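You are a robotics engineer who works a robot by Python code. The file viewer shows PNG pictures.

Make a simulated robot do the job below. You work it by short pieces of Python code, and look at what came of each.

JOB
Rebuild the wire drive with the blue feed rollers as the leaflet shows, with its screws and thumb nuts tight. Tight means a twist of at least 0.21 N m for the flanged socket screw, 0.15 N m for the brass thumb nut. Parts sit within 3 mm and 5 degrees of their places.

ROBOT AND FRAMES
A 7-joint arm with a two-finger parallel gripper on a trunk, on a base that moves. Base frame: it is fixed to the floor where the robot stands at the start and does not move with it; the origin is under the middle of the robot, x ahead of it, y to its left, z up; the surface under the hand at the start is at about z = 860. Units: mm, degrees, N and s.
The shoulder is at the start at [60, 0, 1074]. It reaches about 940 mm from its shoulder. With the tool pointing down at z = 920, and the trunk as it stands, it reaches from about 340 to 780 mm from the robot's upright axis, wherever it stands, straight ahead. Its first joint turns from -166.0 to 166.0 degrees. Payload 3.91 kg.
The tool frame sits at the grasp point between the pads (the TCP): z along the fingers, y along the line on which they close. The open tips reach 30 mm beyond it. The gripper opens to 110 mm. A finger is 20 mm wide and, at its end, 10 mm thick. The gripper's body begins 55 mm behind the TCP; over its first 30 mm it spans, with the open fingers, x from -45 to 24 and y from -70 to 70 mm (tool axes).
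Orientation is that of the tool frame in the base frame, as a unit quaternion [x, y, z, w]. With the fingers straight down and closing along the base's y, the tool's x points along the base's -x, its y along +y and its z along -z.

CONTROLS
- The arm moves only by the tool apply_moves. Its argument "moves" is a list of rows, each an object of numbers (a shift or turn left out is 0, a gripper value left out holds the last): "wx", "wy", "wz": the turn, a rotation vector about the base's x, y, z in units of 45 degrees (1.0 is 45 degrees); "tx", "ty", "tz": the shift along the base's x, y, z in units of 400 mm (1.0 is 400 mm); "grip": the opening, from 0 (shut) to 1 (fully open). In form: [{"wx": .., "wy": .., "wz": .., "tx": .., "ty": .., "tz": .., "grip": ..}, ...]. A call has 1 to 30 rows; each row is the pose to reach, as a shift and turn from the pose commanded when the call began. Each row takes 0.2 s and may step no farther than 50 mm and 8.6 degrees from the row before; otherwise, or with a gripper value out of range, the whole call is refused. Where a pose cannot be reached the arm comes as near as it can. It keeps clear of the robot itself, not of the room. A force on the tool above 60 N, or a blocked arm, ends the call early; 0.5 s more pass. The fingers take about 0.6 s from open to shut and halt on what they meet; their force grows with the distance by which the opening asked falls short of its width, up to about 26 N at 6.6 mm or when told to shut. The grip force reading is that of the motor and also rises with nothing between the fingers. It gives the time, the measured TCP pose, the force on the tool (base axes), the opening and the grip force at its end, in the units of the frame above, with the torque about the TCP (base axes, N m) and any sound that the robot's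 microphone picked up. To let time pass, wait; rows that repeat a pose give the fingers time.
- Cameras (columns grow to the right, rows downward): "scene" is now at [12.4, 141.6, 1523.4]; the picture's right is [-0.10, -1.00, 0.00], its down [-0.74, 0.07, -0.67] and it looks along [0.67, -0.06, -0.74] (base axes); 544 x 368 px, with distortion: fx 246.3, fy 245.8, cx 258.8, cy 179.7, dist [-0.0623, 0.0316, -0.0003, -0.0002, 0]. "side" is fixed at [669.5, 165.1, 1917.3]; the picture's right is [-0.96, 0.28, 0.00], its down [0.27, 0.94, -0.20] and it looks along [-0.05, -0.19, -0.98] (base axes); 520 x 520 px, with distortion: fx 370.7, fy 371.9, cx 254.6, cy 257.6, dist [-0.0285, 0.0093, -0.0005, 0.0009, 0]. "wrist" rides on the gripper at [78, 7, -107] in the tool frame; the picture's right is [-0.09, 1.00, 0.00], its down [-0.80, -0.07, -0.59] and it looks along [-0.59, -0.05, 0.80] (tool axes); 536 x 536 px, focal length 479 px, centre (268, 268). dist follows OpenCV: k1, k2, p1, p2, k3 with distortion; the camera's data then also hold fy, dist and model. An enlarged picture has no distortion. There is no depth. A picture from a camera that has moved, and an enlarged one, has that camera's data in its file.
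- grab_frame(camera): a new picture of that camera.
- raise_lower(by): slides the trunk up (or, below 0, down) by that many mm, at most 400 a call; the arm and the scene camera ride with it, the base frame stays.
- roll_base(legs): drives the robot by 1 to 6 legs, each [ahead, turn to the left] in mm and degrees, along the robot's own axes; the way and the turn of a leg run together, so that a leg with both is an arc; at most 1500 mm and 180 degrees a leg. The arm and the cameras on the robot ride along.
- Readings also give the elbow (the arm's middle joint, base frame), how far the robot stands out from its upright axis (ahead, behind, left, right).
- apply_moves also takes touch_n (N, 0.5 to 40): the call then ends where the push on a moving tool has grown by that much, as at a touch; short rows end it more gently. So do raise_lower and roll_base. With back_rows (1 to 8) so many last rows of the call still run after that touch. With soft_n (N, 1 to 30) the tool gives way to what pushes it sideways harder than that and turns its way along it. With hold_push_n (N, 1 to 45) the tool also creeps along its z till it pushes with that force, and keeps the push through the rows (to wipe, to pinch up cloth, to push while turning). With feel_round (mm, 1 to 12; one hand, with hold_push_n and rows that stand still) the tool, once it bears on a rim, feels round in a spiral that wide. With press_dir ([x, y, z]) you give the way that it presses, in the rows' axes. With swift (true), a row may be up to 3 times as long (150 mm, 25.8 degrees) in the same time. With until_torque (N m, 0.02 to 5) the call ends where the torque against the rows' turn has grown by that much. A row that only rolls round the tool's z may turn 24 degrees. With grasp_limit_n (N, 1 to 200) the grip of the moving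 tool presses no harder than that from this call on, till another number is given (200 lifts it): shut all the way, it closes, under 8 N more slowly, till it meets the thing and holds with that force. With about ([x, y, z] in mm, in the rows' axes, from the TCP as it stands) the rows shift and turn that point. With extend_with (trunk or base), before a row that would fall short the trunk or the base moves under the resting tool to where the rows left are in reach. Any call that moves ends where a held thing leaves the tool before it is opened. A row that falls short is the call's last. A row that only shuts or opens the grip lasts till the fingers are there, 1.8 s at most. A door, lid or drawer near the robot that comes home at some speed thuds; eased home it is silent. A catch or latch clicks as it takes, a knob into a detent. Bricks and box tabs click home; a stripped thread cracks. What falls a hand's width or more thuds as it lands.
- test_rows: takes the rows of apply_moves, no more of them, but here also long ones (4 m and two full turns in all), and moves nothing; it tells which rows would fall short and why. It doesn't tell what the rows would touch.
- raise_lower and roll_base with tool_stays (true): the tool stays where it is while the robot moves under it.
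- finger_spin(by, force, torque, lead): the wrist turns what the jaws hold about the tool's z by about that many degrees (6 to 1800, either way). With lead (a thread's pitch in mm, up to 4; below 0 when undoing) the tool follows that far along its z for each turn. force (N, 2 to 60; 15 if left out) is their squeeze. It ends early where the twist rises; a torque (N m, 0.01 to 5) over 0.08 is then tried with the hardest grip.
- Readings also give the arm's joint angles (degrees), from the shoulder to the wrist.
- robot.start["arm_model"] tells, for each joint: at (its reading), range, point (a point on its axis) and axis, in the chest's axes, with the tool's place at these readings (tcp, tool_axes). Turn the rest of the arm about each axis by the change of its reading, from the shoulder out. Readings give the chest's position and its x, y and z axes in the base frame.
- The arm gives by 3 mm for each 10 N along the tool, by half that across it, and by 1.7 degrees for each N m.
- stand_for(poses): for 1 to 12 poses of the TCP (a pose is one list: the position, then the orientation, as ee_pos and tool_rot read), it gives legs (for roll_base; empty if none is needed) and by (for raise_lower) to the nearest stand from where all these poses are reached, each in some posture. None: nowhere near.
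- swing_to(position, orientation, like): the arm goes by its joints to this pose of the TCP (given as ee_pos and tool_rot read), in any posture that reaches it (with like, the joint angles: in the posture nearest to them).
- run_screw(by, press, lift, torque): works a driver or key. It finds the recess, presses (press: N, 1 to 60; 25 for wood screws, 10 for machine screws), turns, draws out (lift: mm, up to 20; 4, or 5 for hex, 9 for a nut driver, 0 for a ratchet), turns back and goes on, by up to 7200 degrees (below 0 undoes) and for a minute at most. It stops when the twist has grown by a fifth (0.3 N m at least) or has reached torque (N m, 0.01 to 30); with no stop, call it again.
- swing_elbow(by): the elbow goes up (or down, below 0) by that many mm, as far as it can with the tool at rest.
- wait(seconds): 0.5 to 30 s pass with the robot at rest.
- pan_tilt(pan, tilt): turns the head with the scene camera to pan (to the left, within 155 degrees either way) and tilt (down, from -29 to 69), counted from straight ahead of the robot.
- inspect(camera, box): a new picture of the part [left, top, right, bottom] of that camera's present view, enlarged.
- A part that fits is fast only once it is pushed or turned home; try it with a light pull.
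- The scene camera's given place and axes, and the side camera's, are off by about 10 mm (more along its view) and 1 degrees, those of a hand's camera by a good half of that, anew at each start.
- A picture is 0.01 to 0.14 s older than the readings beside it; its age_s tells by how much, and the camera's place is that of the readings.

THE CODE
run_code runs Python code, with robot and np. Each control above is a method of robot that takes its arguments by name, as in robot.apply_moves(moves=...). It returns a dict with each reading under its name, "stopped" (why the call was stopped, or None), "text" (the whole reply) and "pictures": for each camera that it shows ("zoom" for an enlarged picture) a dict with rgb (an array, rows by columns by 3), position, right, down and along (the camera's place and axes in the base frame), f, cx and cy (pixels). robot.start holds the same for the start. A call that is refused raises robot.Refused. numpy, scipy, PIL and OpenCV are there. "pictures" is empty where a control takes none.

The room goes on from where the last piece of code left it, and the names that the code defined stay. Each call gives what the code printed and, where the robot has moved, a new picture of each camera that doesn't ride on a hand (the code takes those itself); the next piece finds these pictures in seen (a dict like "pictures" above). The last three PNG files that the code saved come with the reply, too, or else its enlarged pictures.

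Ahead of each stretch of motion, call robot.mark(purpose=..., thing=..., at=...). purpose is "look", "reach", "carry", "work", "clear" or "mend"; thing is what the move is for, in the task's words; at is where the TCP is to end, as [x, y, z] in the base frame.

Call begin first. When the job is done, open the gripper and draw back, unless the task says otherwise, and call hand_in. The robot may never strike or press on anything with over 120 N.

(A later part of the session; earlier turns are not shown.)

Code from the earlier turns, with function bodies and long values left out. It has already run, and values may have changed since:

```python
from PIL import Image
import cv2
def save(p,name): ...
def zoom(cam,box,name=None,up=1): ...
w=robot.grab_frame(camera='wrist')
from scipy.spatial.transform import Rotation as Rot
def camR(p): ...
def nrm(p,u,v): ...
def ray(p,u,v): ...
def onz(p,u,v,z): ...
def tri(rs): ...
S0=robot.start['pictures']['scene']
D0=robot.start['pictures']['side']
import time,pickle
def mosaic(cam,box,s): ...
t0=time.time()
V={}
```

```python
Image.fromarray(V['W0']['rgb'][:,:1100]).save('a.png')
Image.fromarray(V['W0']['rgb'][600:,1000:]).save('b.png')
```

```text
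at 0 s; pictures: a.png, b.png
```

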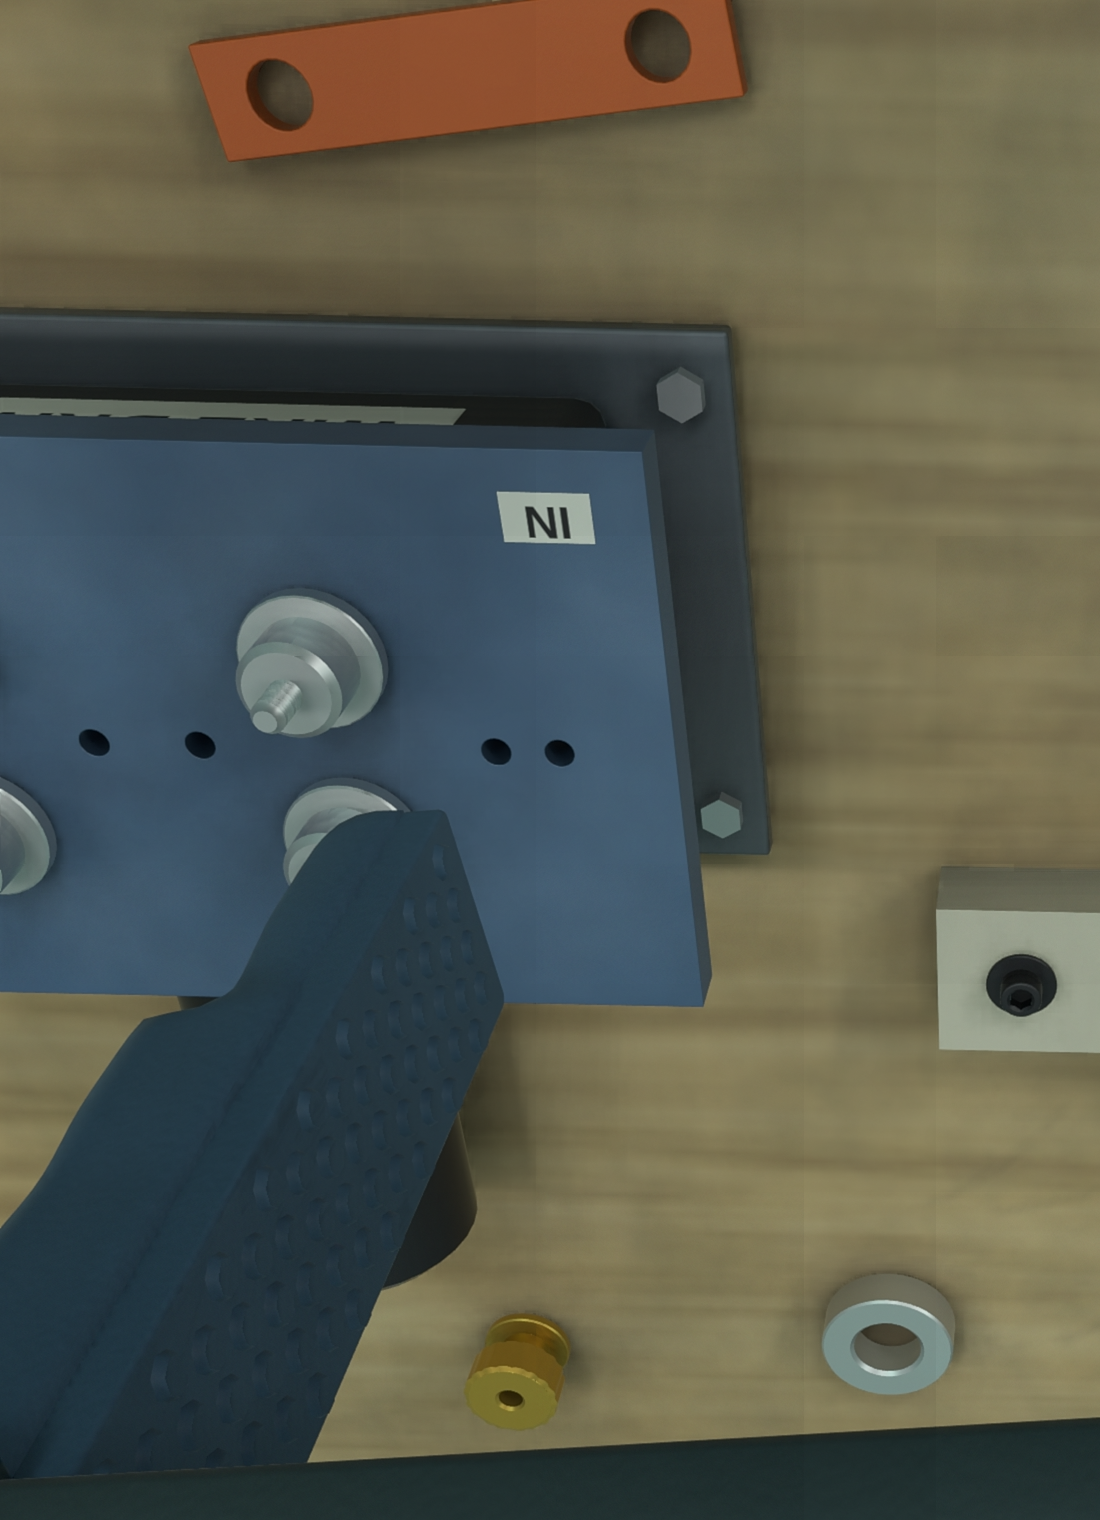

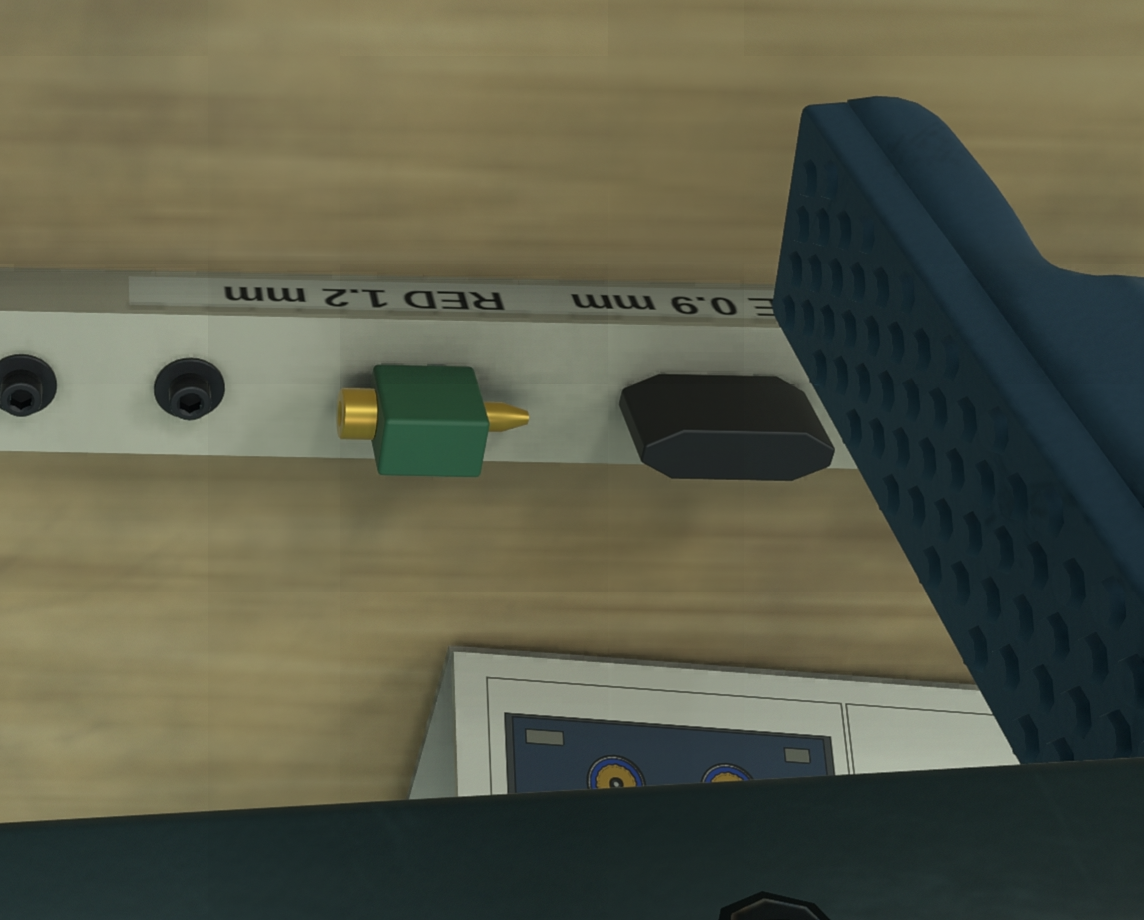

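```python
from scipy.optimize import least_squares
from scipy.ndimage import map_coordinates,gaussian_filter
OBS={'S0':dict(h1=(1157,363.5),h2=(1180,363.7),h3=(1285.5,364.3),h4=(1323,364.5),h5=(1424.5,365),h6=(1454.5,365.3),pFL=(1133,451.5),pBL=(1101,285),pBR=(1458,287.5),pFR=(1529,452.5),kFL=(516,334),kBL=(523,285),kBR=(999,287),kFR=(1006,335.5),bL=(1134,609),bR=(1268.5,594.5),grey1=(1005,176),nut2=(1163.5,151),nutL=(392,311),blueL=(175,335.5),red1=(1348,136),boltF=(1119,504.5),boltB=(1092.5,369.5),H1=(401,407.5),H2=(392.5,450),H3=(490.5,408),H4=(486.5,450),RL=(1238,310.5),RR=(1374,311.5),sFL=(1255.5,358.5),sFR=(1397.5,359.5),leaf=(769,214)),
'D0':dict(h1=(781.5,453.5),h2=(776.5,428.7),h3=(753.5,314.7),h4=(745.5,274.5),h5=(724,168),h6=(717.7,137),pFL=(915,480),pBL=(664,520),pBR=(589,118),pFR=(831,80),kFL=(779,1267.5),kBL=(691,1283),kBR=(580,659),kFR=(663,645.5),bL=(1000,496),bR=(950,362),grey1=(343,667),nut2=(283.5,455),nutL=(778,1448),blueL=(855,1755),red1=(189.5,219.5),boltF=(873.5,511.5),boltB=(678,544.5),H1=(912,1386),H2=(980,1375),H3=(889,1268),H4=(958,1257),RL=(726.5,357),RR=(697.5,209.5),sFL=(810.5,339.5),sFR=(780.5,191.5),leaf=(470,981)),
'W0':dict(h1=(559.5,752.5),h2=(496,751),h3=(200,744.5),h4=(94,742),pFL=(642,452),pBL=(703,1006),kFR=(936.5,909),kBR=(939.5,1049),bL=(657.5,45.5),bR=(279.5,94.5),grey1=(887,1346),nut2=(510.5,1399),boltF=(680,398),boltB=(720.5,819),sFL=(264,721),leaf=(1454,1252))}
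CORR={'scene':np.zeros(6),'side':np.zeros(6),'wrist':np.zeros(6)}
VC={}
def pose_of(p,c=None,vc=None):
    c=CORR[p['cam']] if c is None else c
    R=camR(p); o=np.array(p['position'],float)+R@c[:3]; R=R@Rot.from_rotvec(np.radians(c[3:6])).as_matrix()
    if vc is None: vc=p.get('vc')
    if vc is not None:
        o=o+vc[:3]; R=Rot.from_rotvec(np.radians(vc[3:])).as_matrix()@R
    return o,R
def proj(p,X,oR=None):
    o,R=pose_of(p) if oR is None else oR
    q=(np.asarray(X,float)-o)@R
    return np.stack([p['f']*q[...,0]/q[...,2]+p['cx'],p['f']*q[...,1]/q[...,2]+p['cy']],-1)
def cray(p,u,v):
    o,R=pose_of(p); d=R@np.array([(u-p['cx'])/p['f'],(v-p['cy'])/p['f'],1]); return o,d/np.linalg.norm(d)
def conz(p,u,v,z):
    o,d=cray(p,u,v); return o+d*(z-o[2])/d[2]
LEVEL=[['h1','h2','h3','h4','h5','h6','pFL','pBL','pBR','pFR'],['kFL','kBL','kBR','kFR'],['bL','bR'],['nut2','nutL'],['blueL','red1'],['H1','H2','H3','H4'],['RL','RR'],['sFL','sFR'],['boltF','boltB']]
PT={}
EXTRA=[]
def BA(verbose=True,vs=(0.15,0.03)):
    names=sorted({n for v in OBS for n in OBS[v] if sum(n in OBS[u] for u in OBS)>=2})
    views=list(OBS); cams=list(CORR)
    X0=np.array([tri([cray(V[v],*OBS[v][n]) for v in OBS if n in OBS[v]])[0] for n in names])
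    ix={n:i for i,n in enumerate(names)}
    nc=6*len(cams); nv=6*len(views)
    def res(x,det=False):
        C={c:x[6*i:6*i+6] for i,c in enumerate(cams)}; X=x[nc+nv:].reshape(-1,3); r=[];D={}
        for j,v in enumerate(views):
            vc=x[nc+6*j:nc+6*j+6]
            ns=[n for n in OBS[v] if n in ix]
            e=proj(V[v],X[[ix[n] for n in ns]],pose_of(V[v],C[V[v]['cam']],vc))-np.array([OBS[v][n] for n in ns])
            D[v]=dict(zip(ns,np.round(np.linalg.norm(e,axis=1),1).tolist()))
            r+= [e.ravel()/0.7,vc[:3]/vs[0],vc[3:]/vs[1]]
        for c in cams:
            s=(3.5,0.4) if c=='wrist' else (7,0.7)
            r+=[C[c][:3]/s[0],C[c][3:]/s[1]]
        for g in LEVEL:
            g=[n for n in g if n in ix]
            if len(g)>1:
                z=X[[ix[n] for n in g],2]; r.append((z-z.mean())/0.1)
        for fn in EXTRA: r.append(fn(C,{n:X[ix[n]] for n in names}))
        return D if det else np.concatenate(r)
    x0=np.concatenate([CORR[c] for c in cams]+[np.zeros(nv),X0.ravel()])
    s=least_squares(res,x0,loss='soft_l1',f_scale=2)
    for i,c in enumerate(cams): CORR[c]=s.x[6*i:6*i+6]
    for j,v in enumerate(views): V[v]['vc']=s.x[nc+6*j:nc+6*j+6]
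    sd=np.sqrt(np.diag(np.linalg.inv(s.jac.T@s.jac)))
    for n in names: PT[n]=s.x[nc+nv:].reshape(-1,3)[ix[n]]
    for i,c in enumerate(cams): print(c,CORR[c],'+-',sd[6*i:6*i+6])
    D=res(s.x,True)
    for v in views: print(v,V[v]['vc'],'rms %.2f'%np.sqrt(np.mean(np.square(list(D[v].values())))),{n:e for n,e in D[v].items() if e>1.5})
    if verbose:
        for n in names: print(n,PT[n],sd[nc+nv:].reshape(-1,3)[ix[n]])
BA()
# finger tip corners in tool frame by nominal camera
Rt=Rot.from_quat(robot.start['tool_rot']).as_matrix(); pt=np.array(robot.start['ee_pos'])
for uv in [(444,811),(504,1000),(1805,706),(1772,912)]:
    X=conz(V['W0'],*uv,pt[2]-30); print(uv,Rt.T@(X-pt))
```

```text
scene [ -2.8    0.99 -14.32   0.67  -0.09   0.33] +- [3.73 3.64 6.22 0.18 0.23 0.23]
side [-6.72  2.85 14.3  -0.13 -0.28  0.01] +- [5.64 4.01 8.92 0.16 0.26 0.3 ]
wrist [-0.6   0.82 -0.53 -0.14 -0.06 -0.21] +- [3.02 3.08 3.26 0.18 0.22 0.26]
S0 [-0.  0.  0.  0. -0. -0.] rms 0.84 {'H4': 2.0, 'sFL': 1.8, 'leaf': 2.3}
D0 [ 0. -0. -0.  0. -0.  0.] rms 0.47 {}
W0 [ 0. -0.  0. -0. -0.  0.] rms 0.37 {}
H1 [556.93 292.17 866.03] [4.6  4.82 6.74]
H2 [526.23 295.71 866.04] [4.38 4.81 6.74]
H3 [551.23 240.32 866.03] [4.48 4.35 6.74]
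H4 [520.09 243.56 866.06] [4.26 4.34 6.74]
RL [ 510.14 -169.21  947.67] [4.08 4.24 5.77]
RR [ 502.15 -241.39  947.66] [4.15 4.91 5.77]
bL [387.22 -94.26 859.05] [3.52 3.66 6.84]
bR [ 389.16 -166.77  859.03] [3.61 4.24 6.84]
blueL [628.05 432.7  865.02] [5.43 6.39 6.82]
boltB [ 545.92 -113.22  863.65] [4.41 3.94 6.76]
boltF [ 449.73 -102.52  863.64] [3.73 3.75 6.76]
grey1 [717.51 -98.93 864.84] [6.05 4.21 6.83]
h1 [ 495.76 -125.03  925.69] [3.95 3.87 6.  ]
h2 [ 494.42 -137.1   925.69] [3.96 3.96 6.  ]
h3 [ 488.28 -193.24  925.68] [3.99 4.44 6.  ]
h4 [ 486.06 -213.28  925.68] [4.01 4.63 6.  ]
h5 [ 480.19 -267.45  925.68] [4.09 5.19 6.  ]
h6 [ 478.44 -283.39  925.67] [4.11 5.36 6.  ]
kBL [639.74 221.25 874.34] [5.23 4.34 6.65]
kBR [608.12 -69.23 874.36] [4.89 3.78 6.65]
kFL [599.73 225.55 874.34] [4.86 4.3  6.65]
kFR [568.11 -64.75 874.34] [4.5  3.68 6.65]
leaf [699.34  61.82 860.21] [5.8  3.77 6.89]
nut2 [ 717.57 -205.39  877.05] [6.14 4.99 6.67]
nutL [623.26 299.58 877.06] [5.15 4.99 6.67]
pBL [ 556.34 -109.58  925.67] [4.42 3.85 6.  ]
pBR [ 534.04 -309.79  925.66] [4.53 5.7  6.  ]
pFL [440.19 -96.44 925.65] [3.59 3.62 6.  ]
pFR [ 418.3  -296.34  925.68] [3.86 5.46 6.  ]
red1 [ 732.28 -341.73  865.02] [6.52 6.46 6.82]
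sFL [ 472.18 -165.32  952.93] [3.82 4.14 5.69]
sFR [ 464.09 -237.01  952.91] [3.91 4.83 5.7 ]
(444, 811) [  5.53 -51.86  30.1 ]
(504, 1000) [-13.17 -51.93  30.1 ]
(1805, 706) [ 5.41 56.97 29.89]
(1772, 912) [-13.55  56.82  29.89]
at 0 s; pictures: none, as the robot has not moved
```

```python
# nominal camera-in-tool transform
Rc0=Rt.T@camR(V['W0']); pc0=Rt.T@(np.array(V['W0']['position'])-pt); print(pc0,Rc0.T)
TIPS=np.array([(444,811),(504,1000),(1805,706),(1772,912)],float)
def camtool(c=None):
    c=CORR['wrist'] if c is None else c
    return pc0+Rc0@c[:3],Rc0@Rot.from_rotvec(np.radians(c[3:])).as_matrix()
def tipres(C,P):
    o,R=camtool(C['wrist']);p=V['W0']
    d=np.c_[(TIPS[:,0]-p['cx'])/p['f'],(TIPS[:,1]-p['cy'])/p['f'],np.ones(4)]@R.T
    X=o+d*((29.7-o[2])/d[:,2])[:,None]
    return np.array([X[:,0].mean()/0.5,X[:,1].mean()/0.2,(X[2:,1].mean()-X[:2,1].mean()-110)/0.7,(X[2:,0].mean()-X[:2,0].mean())/0.2])
def scl(C,P): return np.array([(np.linalg.norm(P['pBL']-P['pBR'])-200)/1.0])
EXTRA[:]=[tipres,scl]
BA(False)
for n,uv in dict(grey2=(104.5,725.5),blue2=(96,448),red2=(893.5,78)).items(): OBS['D0'][n]=uv; PT[n]=conz(V['D0'],*uv,PT['grey1'][2])
for n in ['grey1','grey2','blue2','blueL','red2','nut2','nutL','RL','RR','sFL','sFR','h1','bL','bR','leaf']: print(n,PT[n])
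def Ryaw(psi): return Rot.from_euler('z',psi,degrees=True)*Rot.from_quat([0,1,0,0])
def P(x,y,z,psi): return [float(x),float(y),float(z)]+Ryaw(psi).as_quat().tolist()
poses=[P(*PT['grey2'][:2],890,-6),P(*PT['grey2'][:2],1000,-6),P(*PT['blue2'][:2],890,-6),P(*PT['blue2'][:2],1000,-6),P(*PT['blueL'][:2],890,-6),P(385,-132,888,-90),P(500,-170,1010,-96),P(515,460,888,-90)]
print(robot.stand_for(poses=poses)['text'])
print(robot.stand_for(poses=poses[:5])['text'])
print('table edge',conz(V['D0'],966,0,858),conz(V['D0'],1290,1415,858))
```

```text
[  76.89    6.64 -106.61] [[-0.09  1.   -0.  ]
 [-0.8  -0.07 -0.59]
 [-0.59 -0.05  0.8 ]]
scene [  1.78   2.2  -15.93   0.6   -0.16   0.22] +- [1.89 2.06 2.5  0.17 0.16 0.1 ]
side [-2.01 -0.48 17.84 -0.07 -0.22 -0.15] +- [4.18 2.54 3.67 0.15 0.23 0.14]
wrist [-3.59 -1.54 -4.33 -0.08 -0.01 -0.36] +- [0.58 0.63 1.04 0.17 0.18 0.09]
S0 [-0. -0.  0.  0. -0. -0.] rms 0.85 {'H4': 2.0, 'sFL': 1.8, 'leaf': 2.4}
D0 [ 0. -0. -0.  0. -0.  0.] rms 0.48 {}
W0 [ 0.  0.  0.  0. -0. -0.] rms 0.38 {}
grey1 [ 710.56 -100.27  868.49]
grey2 [ 826.46 -103.86  868.49]
blue2 [ 798.22 -238.94  868.49]
blueL [620.31 427.84 868.69]
red2 [ 367.14 -318.32  868.49]
nut2 [ 710.92 -206.09  880.68]
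nutL [615.9  295.55 880.69]
RL [ 504.76 -170.65  951.04]
RR [ 497.   -242.44  951.03]
sFL [ 467.02 -166.87  956.31]
sFR [ 459.16 -238.17  956.29]
h1 [ 490.31 -126.76  929.22]
bL [382.25 -96.49 863.15]
bR [ 384.37 -168.57  863.13]
leaf [692.09  59.44 863.79]
legs: [[0.0, 11.3], [382.4, 0.0], [0.0, -11.3]]
by: -200.0
legs: [[300.0, 0.0]]
by: -200.0
table edge [ 315.4  -354.25  858.  ] [389.08 347.7  858.  ]
at 0 s; pictures: scene, side
```

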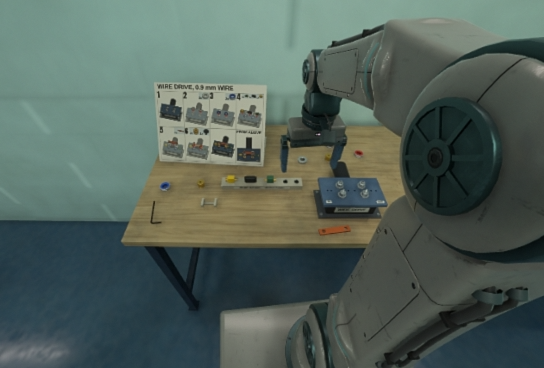

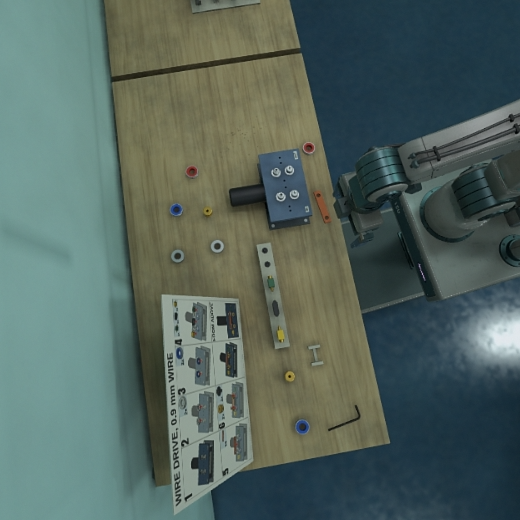

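```python
AM=robot.start['arm_model']
def FK(q):
    R=np.eye(3);t=np.zeros(3);pts=[]
    for i in range(7):
        p=np.array(AM['point'][i]);a=np.array(AM['axis'][i]);a/=np.linalg.norm(a)
        pts.append(R@p+t)
        Ri=Rot.from_rotvec(a*np.radians(q[i]-AM['at'][i])).as_matrix()
        t=R@(p-Ri@p)+t;R=R@Ri
    return R@np.array(AM['tcp'])+t,R@np.array(AM['tool_axes']).T,pts
def IK(pos,R,chest,q0=None):
    q0=np.array(AM['at'] if q0 is None else q0);lo,hi=np.array(AM['range']).T
    def f(q):
        p,M,_=FK(q);return np.r_[p+chest-pos,200*Rot.from_matrix(M@R.as_matrix().T).as_rotvec(),0.002*q[2]]
    s=least_squares(f,np.clip(q0,lo+1,hi-1),bounds=(lo,hi));return s.x,np.linalg.norm(s.fun[:6])
for dx in [70,90,110]:
    print('dx',dx)
    for n,p in zip(['g2','g2up','b2','b2up','bL','bar','drive','key'],poses):
        q,e=IK(np.array(p[:3]),Rot.from_quat(p[3:]),np.array([1.5+dx,-0.6,1074.7]));print(n,np.round(q),round(e,1))
e=np.array(robot.start['ee_pos'])
for tgt in [(760,-104,890),(745,-104,890),(730,-104,890),(708,-239,890),(708,-239,990),(293,-132,888),(273,-132,888)]:
    d=(np.array(tgt)-e)/400
    print(tgt,robot.test_rows(moves=[dict(tx=d[0],ty=d[1],tz=d[2])])['text'])
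```

```text
dx 70
g2 [ 8. 67. -0. 45. -0. 68. -2.] 0.0
g2up [ 8. 61. -0. 38. -0. 81. -2.] 0.0
b2 [ 20.  68.  -0.  42.  -0.  70. -14.] 0.0
b2up [ 20.  63.  -0.  34.  -0.  83. -14.] 0.0
bL [-41.  56.   0.  67.  -0.  57.  47.] 0.0
bar [ 27.  19.  -0. 146.   0.  15.  63.] 0.0
drive [ 25.  14.  -0. 120.  -0.  45.  71.] 0.0
key [-50.  49.  -0.  82.  -0.  49. 140.] 0.0
dx 90
g2 [ 9. 62. -0. 55. -0. 63. -3.] 0.0
g2up [ 9. 56. -0. 49. -0. 75. -3.] 0.0
b2 [ 20.  63.  -0.  52.  -0.  65. -14.] 0.0
b2up [ 20.  57.  -0.  46.  -0.  77. -14.] 0.0
bL [-42.  54.   0.  72.  -0.  54.  48.] 0.0
bar [-34.  50. -75. 147.  74.  50. -11.] 8.9
drive [ 26.  12.  -0. 124.  -0.  44.  70.] 0.0
key [-52.  47.  -0.  86.  -0.  47. 142.] 0.0
dx 110
g2 [ 9. 58. -0. 63. -0. 59. -3.] 0.0
g2up [ 9. 51. -0. 58. -0. 71. -3.] 0.0
b2 [ 21.  60.  -0.  60.  -0.  61. -15.] 0.0
b2up [ 21.  53.  -0.  55.  -0.  72. -15.] 0.0
bL [-44.  52.   0.  76.  -0.  52.  50.] 0.0
bar [-33.  54. -78. 147.  72.  55. -13.] 21.0
drive [ 27.  10.  -0. 127.  -0.  43.  69.] 0.0
key [-53.  46.  -0.  89.  -0.  45. 143.] 0.0
(760, -104, 890) every row is in reach
(745, -104, 890) every row is in reach
(730, -104, 890) every row is in reach
(708, -239, 890) every row is in reach
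(708, -239, 990) every row is in reach
(293, -132, 888) would fall short: row 1 (row 1: joint 4 at its end (1 is at the shoulder); short by 44.0 mm and 0.0 degrees; the last pose is in reach with the trunk moved by -100.0 mm; with extend_with the robot looks for a place from which the rows are in reach)
(273, -132, 888) would fall short: row 1 (row 1: joint 4 at its end (1 is at the shoulder); short by 78.0 mm and 0.0 degrees; the last pose is in reach with the trunk moved by -150.0 mm; with extend_with the robot looks for a place from which the rows are in reach)
at 0 s; pictures: scene, side
```

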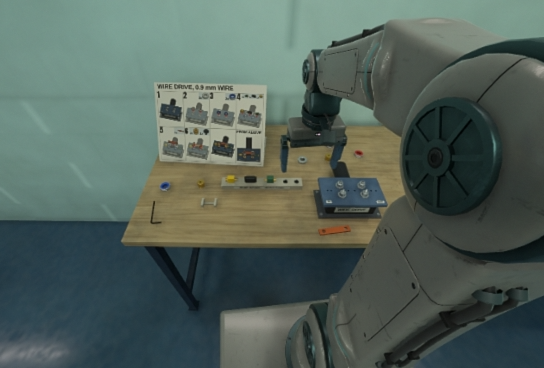

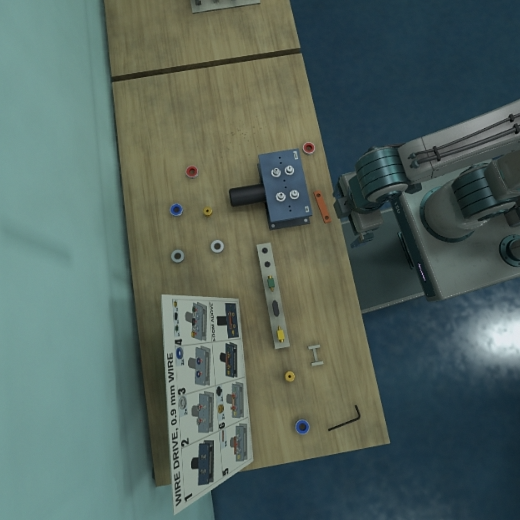

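```python
for tgt in [(756,-104,990),(728,-239,890),(728,-239,990),(313,-132,888)]:
    d=(np.array(tgt)-e)/400
    print(tgt,robot.test_rows(moves=[dict(tx=d[0],ty=d[1],tz=d[2])])['text'])
LOG=[];ST=dict(robot.start)
def upd(r,show=True):
    global ST
    if 'ee_pos' in r: ST={**ST,**r}
    LOG.append({k:v for k,v in r.items() if k!='pictures'})
    if show:
        R=Rot.from_quat(ST['tool_rot']);rv=(R*Ryaw(0).inv()).as_euler('zyx',degrees=True)
        known={'stopped','text','t','ee_pos','tool_rot','wrist_force','ft_torque','width','gripper_force','joint angles','elbow','trunk travel left (down, up)','robot x, y, heading','stands out','chest position','chest axes','head pan, tilt','pictures'}
        print('t',ST['t'],'pos',ST['ee_pos'],'yaw,ry,rx',rv,'F',ST['wrist_force'],'T',ST['ft_torque'],'w',ST['width'],'gf',ST['gripper_force'],'stop',r.get('stopped'),{k:v for k,v in r.items() if k not in known})
    return r
robot.mark(purpose='reach',thing='grey rollers',at=[482,-17,1149])
r=upd(robot.roll_base(legs=[[70,0]]));print(r['text'])
```

```text
(756, -104, 990) every row is in reach
(728, -239, 890) every row is in reach
(728, -239, 990) every row is in reach
(313, -132, 888) every row is in reach
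t 1.3 pos [480.2, -16.7, 1147.7] yaw,ry,rx [ 0.11 -0.   -0.11] F [0.0, 0.4, 0.8] T [0.0, -0.02, 0.03] w 109.8 gf 0.1 stop None {}
t: 1.3
ee_pos: [480.2, -16.7, 1147.7]
tool_rot: [-0.001, 1.0, -0.001, 0.0]
wrist_force: [0.0, 0.4, 0.8]
ft_torque: [0.0, -0.02, 0.03]
width: 109.8
gripper_force: 0.1
joint angles: [0.5, -3.4, -2.1, 116.5, -0.1, 66.9, -2.6]
elbow: [146.3, -1.2, 1457.2]
trunk travel left (down, up): [-519.0, 91.0]
robot x, y, heading: [69.8, 0.9, 0.0]
stands out: [457.0, 250.0, 258.0, 258.0]
chest position: [69.1, -0.8, 1074.7]
chest axes: [[1.0, 0.0001, -0.0004], [-0.0001, 1.0, -0.0001], [0.0004, 0.0001, 1.0]]
head pan, tilt: [-5.5, 47.6]
at 1 s; pictures: scene, side
```

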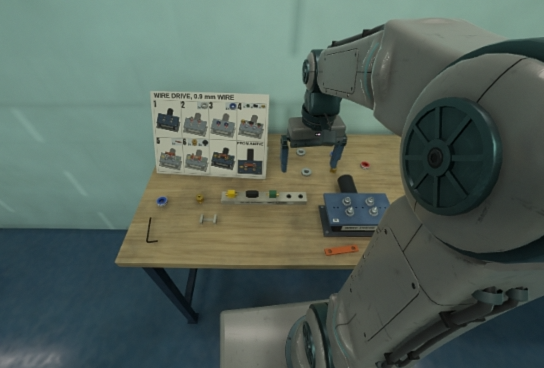

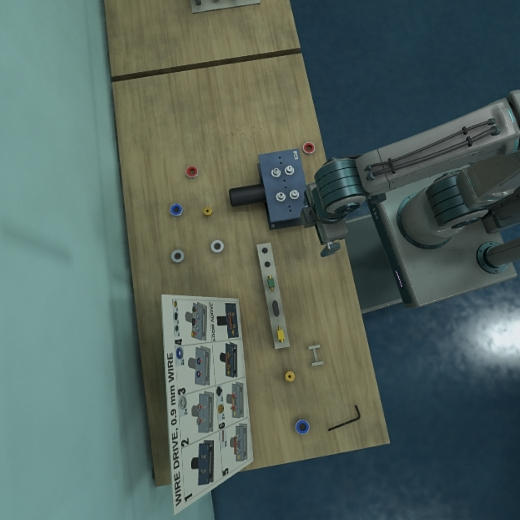

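```python
V['W1']=mosaic('wrist',[0,0,536,380],4)
print({k:v for k,v in V['W1'].items() if k!='rgb'}); print(V['W0']['position'])
with np.printoptions(precision=4): print(camR(V['W1']).T,camR(V['W0']).T)
from PIL import ImageDraw
def sheet(v,names,name='a.png',half=40,k=3,cols=5):
    p=V[v];tiles=[]
    for n in names:
        u=proj(p,PT[n])
        if not(half<u[0]<p['rgb'].shape[1]-half and half<u[1]<p['rgb'].shape[0]-half): continue
        c=np.round(u).astype(int)
        im=Image.fromarray(p['rgb'][c[1]-half:c[1]+half,c[0]-half:c[0]+half]).resize((2*half*k,)*2,Image.BICUBIC)
        d=ImageDraw.Draw(im);d.text((2,2),f'{n} {c[0]},{c[1]}',fill=(255,255,0))
        q=(u-c+half+0.5)*k;d.ellipse([q[0]-1,q[1]-1,q[0]+1,q[1]+1],fill=(255,0,0))
        if n in OBS.get(v,{}):
            q=(np.array(OBS[v][n])-c+half+0.5)*k;d.ellipse([q[0]-1,q[1]-1,q[0]+1,q[1]+1],fill=(0,255,0))
        tiles.append(im)
    s=2*half*k;out=Image.new('RGB',(s*cols,s*((len(tiles)+cols-1)//cols)))
    for i,t in enumerate(tiles): out.paste(t,((i%cols)*s,(i//cols)*s))
    out.save(name)
Image.fromarray(V['W1']['rgb'][:,:1250]).save('b.png')
sheet('W1',list(PT))
```

```text
{'position': array([ 403.3,   -9.9, 1256.4]), 'right': array([ 0.09,  1.  , -0.  ]), 'down': array([ 0.8 , -0.07,  0.59]), 'along': array([ 0.59, -0.05, -0.8 ]), 'f': 1915.6, 'cx': 1071.5, 'cy': 1071.5, 'cam': 'wrist'}
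[ 334.9  -10.6 1255.4]
[[ 0.0863  0.9963 -0.0015]
 [ 0.8019 -0.0685  0.5935]
 [ 0.5912 -0.0524 -0.8048]] [[ 0.089   0.996  -0.001 ]
 [ 0.801  -0.071   0.5945]
 [ 0.5921 -0.0537 -0.8041]]
at 1 s; pictures: b.png, a.png
```

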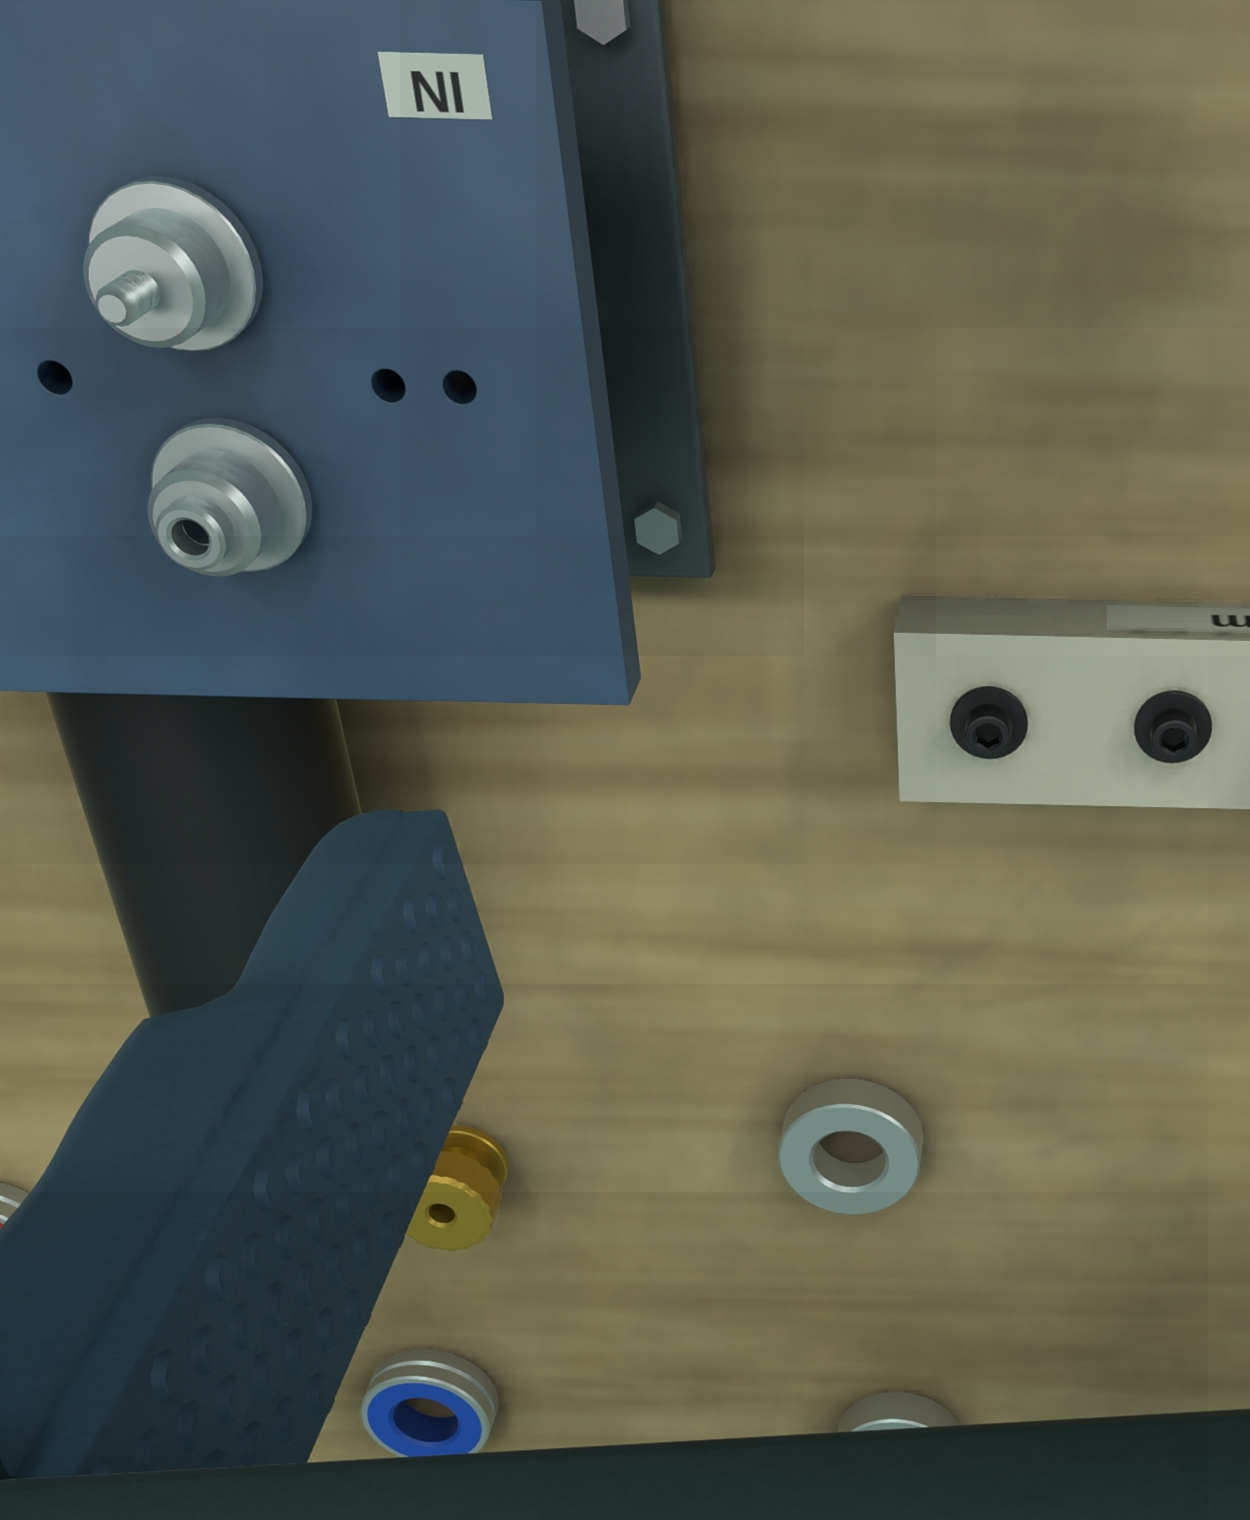

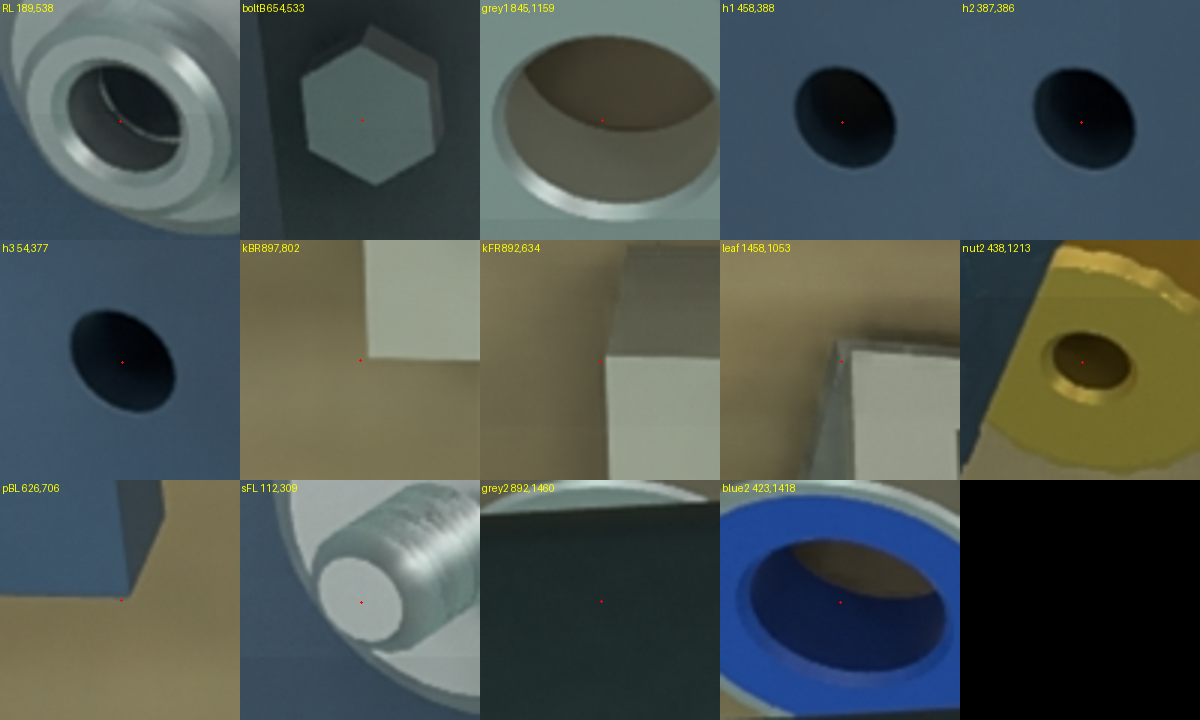

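```python
OBS['W1']=dict(RL=(190,536.5),boltB=(656.3,531),grey1=(850,1159.3),h1=(459.2,386.3),h2=(388,385),h3=(54.4,376.8),kBR=(899.3,800.7),kFR=(893.4,632),nut2=(440.7,1214),pBL=(628.8,704.7),sFL=(111.8,308.2),blue2=(424.8,1420.5))
for v in OBS: OBS[v].pop('leaf',None)
BA(False,vs=(0.5,0.1))
print(PT['grey1'],PT['blue2'],PT['RL'])
CMD=[np.array([480.2,-16.9,1148.6]),Rot.from_quat(ST['tool_rot'])];GRIP=[110.]
def mkrow(p,R,g=None):
    d=(np.array(p)-CMD[0])/400;w=np.degrees((R*CMD[1].inv()).as_rotvec())/45
    r=dict(tx=float(d[0]),ty=float(d[1]),tz=float(d[2]),wx=float(w[0]),wy=float(w[1]),wz=float(w[2]))
    if g is not None: r['grip']=float(np.clip(g/110,0,1))
    return r
def curve(pts,rad):
    pts=[np.array(p,float) for p in pts];out=[pts[0]]
    for i in range(1,len(pts)-1):
        a,b,c=pts[i-1:i+2];la,lc=np.linalg.norm(a-b),np.linalg.norm(c-b)
        p0=b+(a-b)/la*min(rad,la*0.5);p2=b+(c-b)/lc*min(rad,lc*0.5)
        out+=[(1-t)**2*p0+2*t*(1-t)*b+t*t*p2 for t in np.linspace(0,1,20)]
    out.append(pts[-1]);out=np.array(out);s=np.r_[0,np.cumsum(np.linalg.norm(np.diff(out,axis=0),axis=1))]
    return (lambda u:np.array([np.interp(u*s[-1],s,out[:,k]) for k in range(3)])),s[-1]
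def plan(pts,R=None,g=None,step=42,rad=45,rspan=(0,1),gspan=(0,1),nmin=2):
    R=CMD[1] if R is None else (Ryaw(R) if np.isscalar(R) else R)
    f,L=curve([CMD[0]]+list(pts),rad);rv=(R*CMD[1].inv()).as_rotvec()
    for n in range(nmin,31):
        t=np.arange(1,n+1)/n;a=min(0.5,3.0/n)
        u=np.where(t<a,t*t/(2*a),np.where(t>1-a,1-a-(1-t)**2/(2*a),t-a/2))/(1-a)
        ur=np.clip((u-rspan[0])/(rspan[1]-rspan[0]),0,1)
        if np.diff(np.r_[0,u]).max()*L<=step and np.diff(np.r_[0,ur]).max()*np.degrees(np.linalg.norm(rv))<=8.3: break
    else: raise ValueError('too long')
    ug=np.clip((u-gspan[0])/(gspan[1]-gspan[0]),0,1)
    rows=[mkrow(f(u[i]),Rot.from_rotvec(rv*ur[i])*CMD[1],None if g is None else GRIP[0]+(g-GRIP[0])*ug[i]) for i in range(n)]
    return rows,R
def go(*pts,R=None,g=None,step=42,rad=45,rspan=(0,1),gspan=(0,1),nmin=2,test=False,**kw):
    rows,R=plan(pts,R,g,step,rad,rspan,gspan,nmin)
    tx=robot.test_rows(moves=rows)['text']
    if test or 'every row' not in tx:
        print(len(rows),tx)
        if test: return
        raise RuntimeError('reach')
    r=upd(robot.apply_moves(moves=rows,**kw))
    if g is not None: GRIP[0]=g
    if r['stopped']: CMD[0]=np.array(r['ee_pos'],float)
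    else: CMD[0]=np.array(pts[-1],float)
    CMD[1]=R
    return r
def grip(g,**kw):
    GRIP[0]=g;return upd(robot.apply_moves(moves=[dict(grip=g/110)],**kw))
def mark(p,t,at): robot.mark(purpose=p,thing=t,at=[float(round(a,1)) for a in at])
d=PT['h1']-PT['h6'];AL=np.degrees(np.arctan2(-d[0],d[1]));print('drive yaw',AL)
g1=PT['grey1']
mark('reach','grey roller',[g1[0],g1[1],890])
go([g1[0]-15,g1[1],985],[g1[0],g1[1],925],R=AL,g=50,gspan=(0,0.7))
V['W2']=mosaic('wrist',[0,0,536,380],3);save(V['W2'],'a.png');print(V['W2']['position'])
```

```text
scene [  2.04   2.42 -15.72   0.65  -0.15   0.21] +- [2.07 2.14 2.51 0.19 0.19 0.15]
side [ 0.68 -0.07 18.4  -0.02 -0.32 -0.15] +- [4.08 2.62 3.46 0.18 0.25 0.17]
wrist [-3.14 -1.58 -4.32 -0.09 -0.15 -0.38] +- [0.6  0.64 1.04 0.18 0.18 0.08]
S0 [-0.05 -0.01  0.03  0.   -0.01 -0.  ] rms 0.75 {'pBL': 1.6, 'H4': 2.0, 'sFL': 1.6}
D0 [-0.01 -0.01 -0.06 -0.   -0.01  0.  ] rms 0.49 {}
W0 [-0.19  0.17  0.29 -0.01 -0.01  0.06] rms 0.35 {}
W1 [ 0.24 -0.15 -0.27  0.   -0.01 -0.06] rms 0.37 {}
[ 709.61 -100.18  870.09] [ 797.   -238.75  870.8 ] [ 504.02 -170.27  952.53]
drive yaw -6.075288858638364
t 4.1 pos [710.6, -101.4, 925.9] yaw,ry,rx [-6.07  0.1   0.23] F [0.1, 0.0, -0.3] T [-0.03, 0.03, -0.03] w 50.0 gf 0.0 stop None {"joints allow a turn about the tool's z of": [210.0, -200.0]}
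[ 632.6  -88.1 1033.6]
at 4 s; pictures: scene, side, a.png
```

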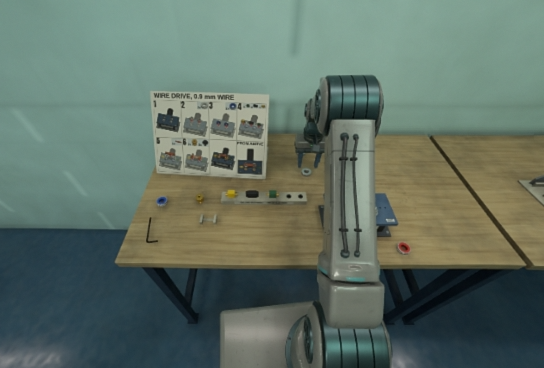

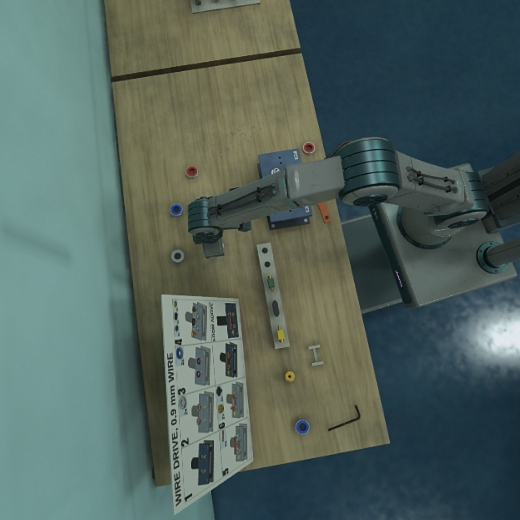

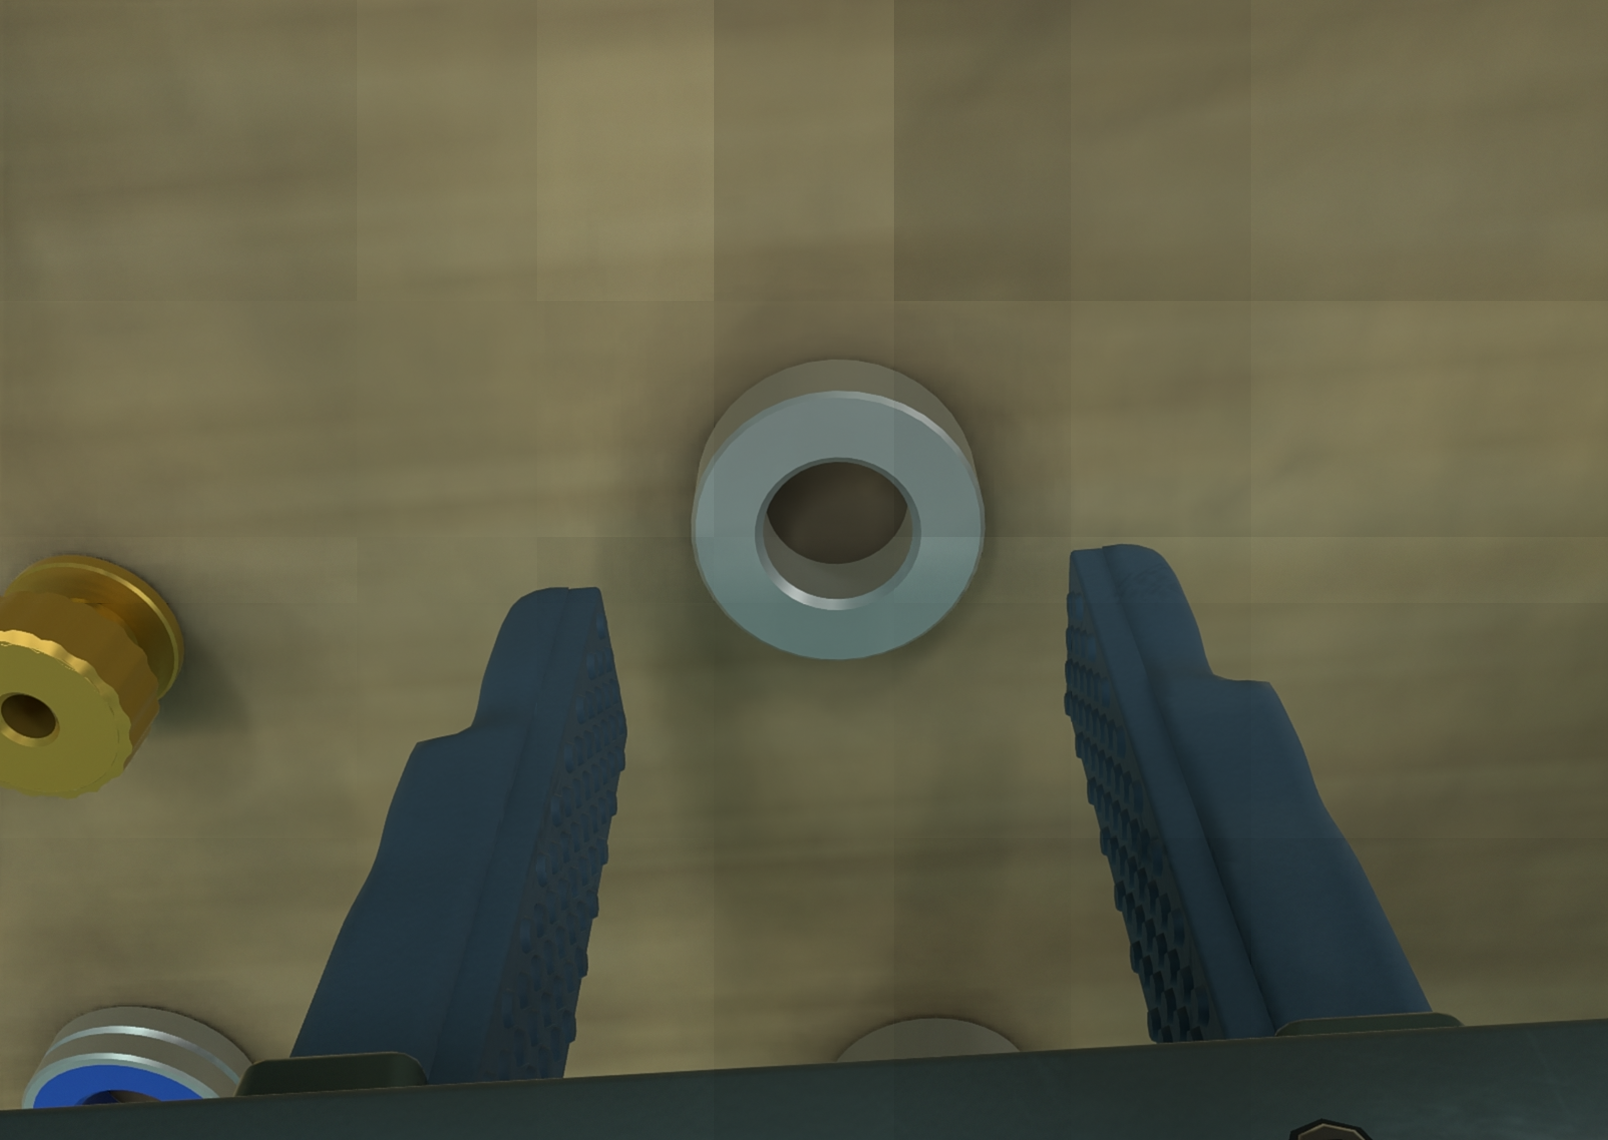

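```python
def mosaic(cam,box,s):
    base=robot.grab_frame(camera=cam)['pictures'][cam]
    H,W=base['rgb'].shape[:2]
    f=base['f']*s
    l,t,r,b=box
    out=np.zeros((int((b-t)*s),int((r-l)*s),3),np.float32); wt=np.zeros(out.shape[:2],np.float32)
    ref=cv2.resize(base['rgb'][t:b,l:r].astype(np.float32),out.shape[1::-1])
    cx=(base['cx']-l)*s; cy=(base['cy']-t)*s
    tw,th=W/s,H/s
    nx=max(1,int(np.ceil((r-l-tw-1)/(tw*0.93)-1e-6))+1); ny=max(1,int(np.ceil((b-t-th-1)/(th*0.93)-1e-6))+1)
    for x0 in np.linspace(l,max(l,r-tw),nx):
        for y0 in np.linspace(t,max(t,b-th),ny):
            x1=min(x0,W-tw);y1=min(y0,H-th)
            z=robot.inspect(camera=cam,box=[int(round(x1)),int(round(y1)),int(round(x1+tw)),int(round(y1+th))])['pictures']['zoom']
            k=f/z['f']
            M=np.array([[k,0,cx-0.5-k*(z['cx']-0.5)],[0,k,cy-0.5-k*(z['cy']-0.5)]])
            im=cv2.warpAffine(z['rgb'].astype(np.float32),M,out.shape[1::-1],flags=cv2.INTER_CUBIC,borderMode=cv2.BORDER_REPLICATE)
            h_,w_=z['rgb'].shape[:2]
            fw=np.outer(np.minimum(np.arange(h_),np.arange(h_)[::-1])+1,np.minimum(np.arange(w_),np.arange(w_)[::-1])+1).astype(np.float32)
            m=cv2.warpAffine(fw,M,out.shape[1::-1],flags=cv2.INTER_NEAREST)
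            im*=ref[m>0].mean(0)/im[m>0].mean(0)
            out+=im*m[...,None];wt+=m
    out/=np.maximum(wt,1e-6)[...,None]
    return dict(rgb=np.clip(out,0,255).astype(np.uint8),position=base['position'],right=base['right'],down=base['down'],along=base['along'],f=f,cx=cx-0.5,cy=cy-0.5,cam=cam,cmd=(CMD[0].copy(),CMD[1]),ee=np.array(ST['ee_pos']))
def samp(p,uv):
    if '_g' not in p: p['_g']=[gaussian_filter(p['rgb'][...,c].astype(np.float32),0.8) for c in range(3)]
    return np.stack([map_coordinates(g,[uv[...,1],uv[...,0]],order=1,mode='nearest') for g in p['_g']],-1)
def circ(c,r,ang=None):
    a=np.radians(np.arange(0,361,4.) if ang is None else ang);return np.array(c)+r*np.c_[np.cos(a),np.sin(a),0*a]
def fitc(p,c,r,tol=0.6,ang=None,sign=0,fixr=False,it=2):
    c=np.array(c,float);ang=np.arange(0,360,3.) if ang is None else np.array(ang,float);a=np.radians(ang);U=np.c_[np.cos(a),np.sin(a),0*a]
    for k in range(it):
        rr=r+np.linspace(-tol,tol,61)
        I=samp(p,proj(p,c+U[:,None]*rr[None,:,None]));G=np.gradient(I,axis=1)
        G=np.linalg.norm(G,axis=2) if sign==0 else sign*G.sum(2)
        j=G.argmax(1);ok=(j>0)&(j<60);Q=(c+U*rr[j][:,None])[ok]
        s=least_squares(lambda x:np.r_[np.linalg.norm(Q[:,:2]-x[:2],axis=1)-(r if fixr else x[2]),1e-3*(x[2]-r)],[c[0],c[1],r],loss='cauchy',f_scale=0.06)
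        c[:2]=s.x[:2];r=r if fixr else s.x[2];tol=max(tol*0.5,0.25)
    return c,r,float((np.abs(s.fun)<0.1).sum()/len(a))
def over(p,lines,name='a.png',box=None,k=1,gain=1):
    rgb=p['rgb'] if gain==1 else (255*(p['rgb']/255.)**(1/gain)).astype(np.uint8)
    im=Image.fromarray(rgb);box=(0,0,im.width,im.height) if box is None else tuple(int(b) for b in box)
    im=im.crop(box);im=im.resize((int(im.width*k),int(im.height*k)),Image.BICUBIC);d=ImageDraw.Draw(im)
    cols=[(255,0,0),(0,255,0),(255,255,0),(255,0,255),(0,255,255)]
    for i,L in enumerate(lines):
        for u in (proj(p,np.atleast_2d(L))-box[:2]+0.5)*k: d.rectangle([u[0]-.5,u[1]-.5,u[0]+.5,u[1]+.5],fill=cols[i%5])
    im.save(name)
def toolpose(p):
    o,R=pose_of(p);oc,Rc=camtool();M=R@Rc.T;return o-M@oc,Rot.from_matrix(M)
c=conz(V['W2'],838,534,g1[2])
print(fitc(V['W2'],c,10,1.0),fitc(V['W2'],c,17.3,1.0))
c,r,q=fitc(V['W2'],c,10,1.0)
OBS['W2']=dict(grey1=tuple(proj(V['W2'],c)),nut2=(26.5,719))
for v in ['W0','W1','D0']:
    cc=fitc(V[v],g1,17.4,0.8);print(v,cc,proj(V[v],cc[0]),OBS[v]['grey1'])
BA(False,vs=(0.5,0.1));g1=PT['grey1'];print(g1,toolpose(V['W2'])[0],CMD[0])
over(V['W2'],[circ(g1,r),circ(g1,17.2),circ(g1-[0,0,11.2],18),circ(g1-[0,0,0.8],18),circ(g1-[0,0,11.2],9.2)],box=(660,330,1020,690),k=3)
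```

```text
(array([ 707.26, -101.75,  870.09]), np.float64(9.70110659055017), 0.5416666666666666) (array([ 708.08, -102.03,  870.09]), np.float64(17.973074821122793), 0.775)
W0 (array([ 709.47, -100.17,  870.09]), np.float64(17.915782408402563), 0.3) [ 887.67 1345.88] (887, 1346)
W1 (array([ 709.65, -100.17,  870.09]), np.float64(18.268405080196356), 0.36666666666666664) [ 849.17 1158.97] (850, 1159.3)
D0 (array([ 709.61, -100.39,  870.09]), np.float64(18.10171590695025), 0.4) [342.83 667.05] (343, 667)
scene [  0.93   0.55 -14.59   0.49   0.02   0.25] +- [1.83 1.88 1.73 0.16 0.15 0.14]
side [ 1.35  0.81 20.83  0.12 -0.28 -0.06] +- [3.79 2.56 1.93 0.17 0.22 0.15]
wrist [-2.54 -1.21 -4.35  0.05 -0.35 -0.37] +- [0.48 0.55 1.04 0.13 0.14 0.09]
S0 [-0.04 -0.    0.04  0.   -0.01 -0.  ] rms 0.75 {'pBL': 1.7, 'H4': 1.9}
D0 [-0.01 -0.01 -0.06 -0.   -0.    0.  ] rms 0.50 {}
W0 [-0.24  0.07  0.3  -0.02  0.01  0.05] rms 0.35 {}
W1 [ 0.04 -0.31 -0.38 -0.02  0.02 -0.07] rms 0.44 {}
W2 [ 0.24  0.24  0.09  0.05 -0.04 -0.04] rms 0.25 {}
[ 707.34 -101.38  870.59] [ 708.52 -102.1   926.96] [ 709.61 -100.18  925.  ]
at 4 s; pictures: a.png
```

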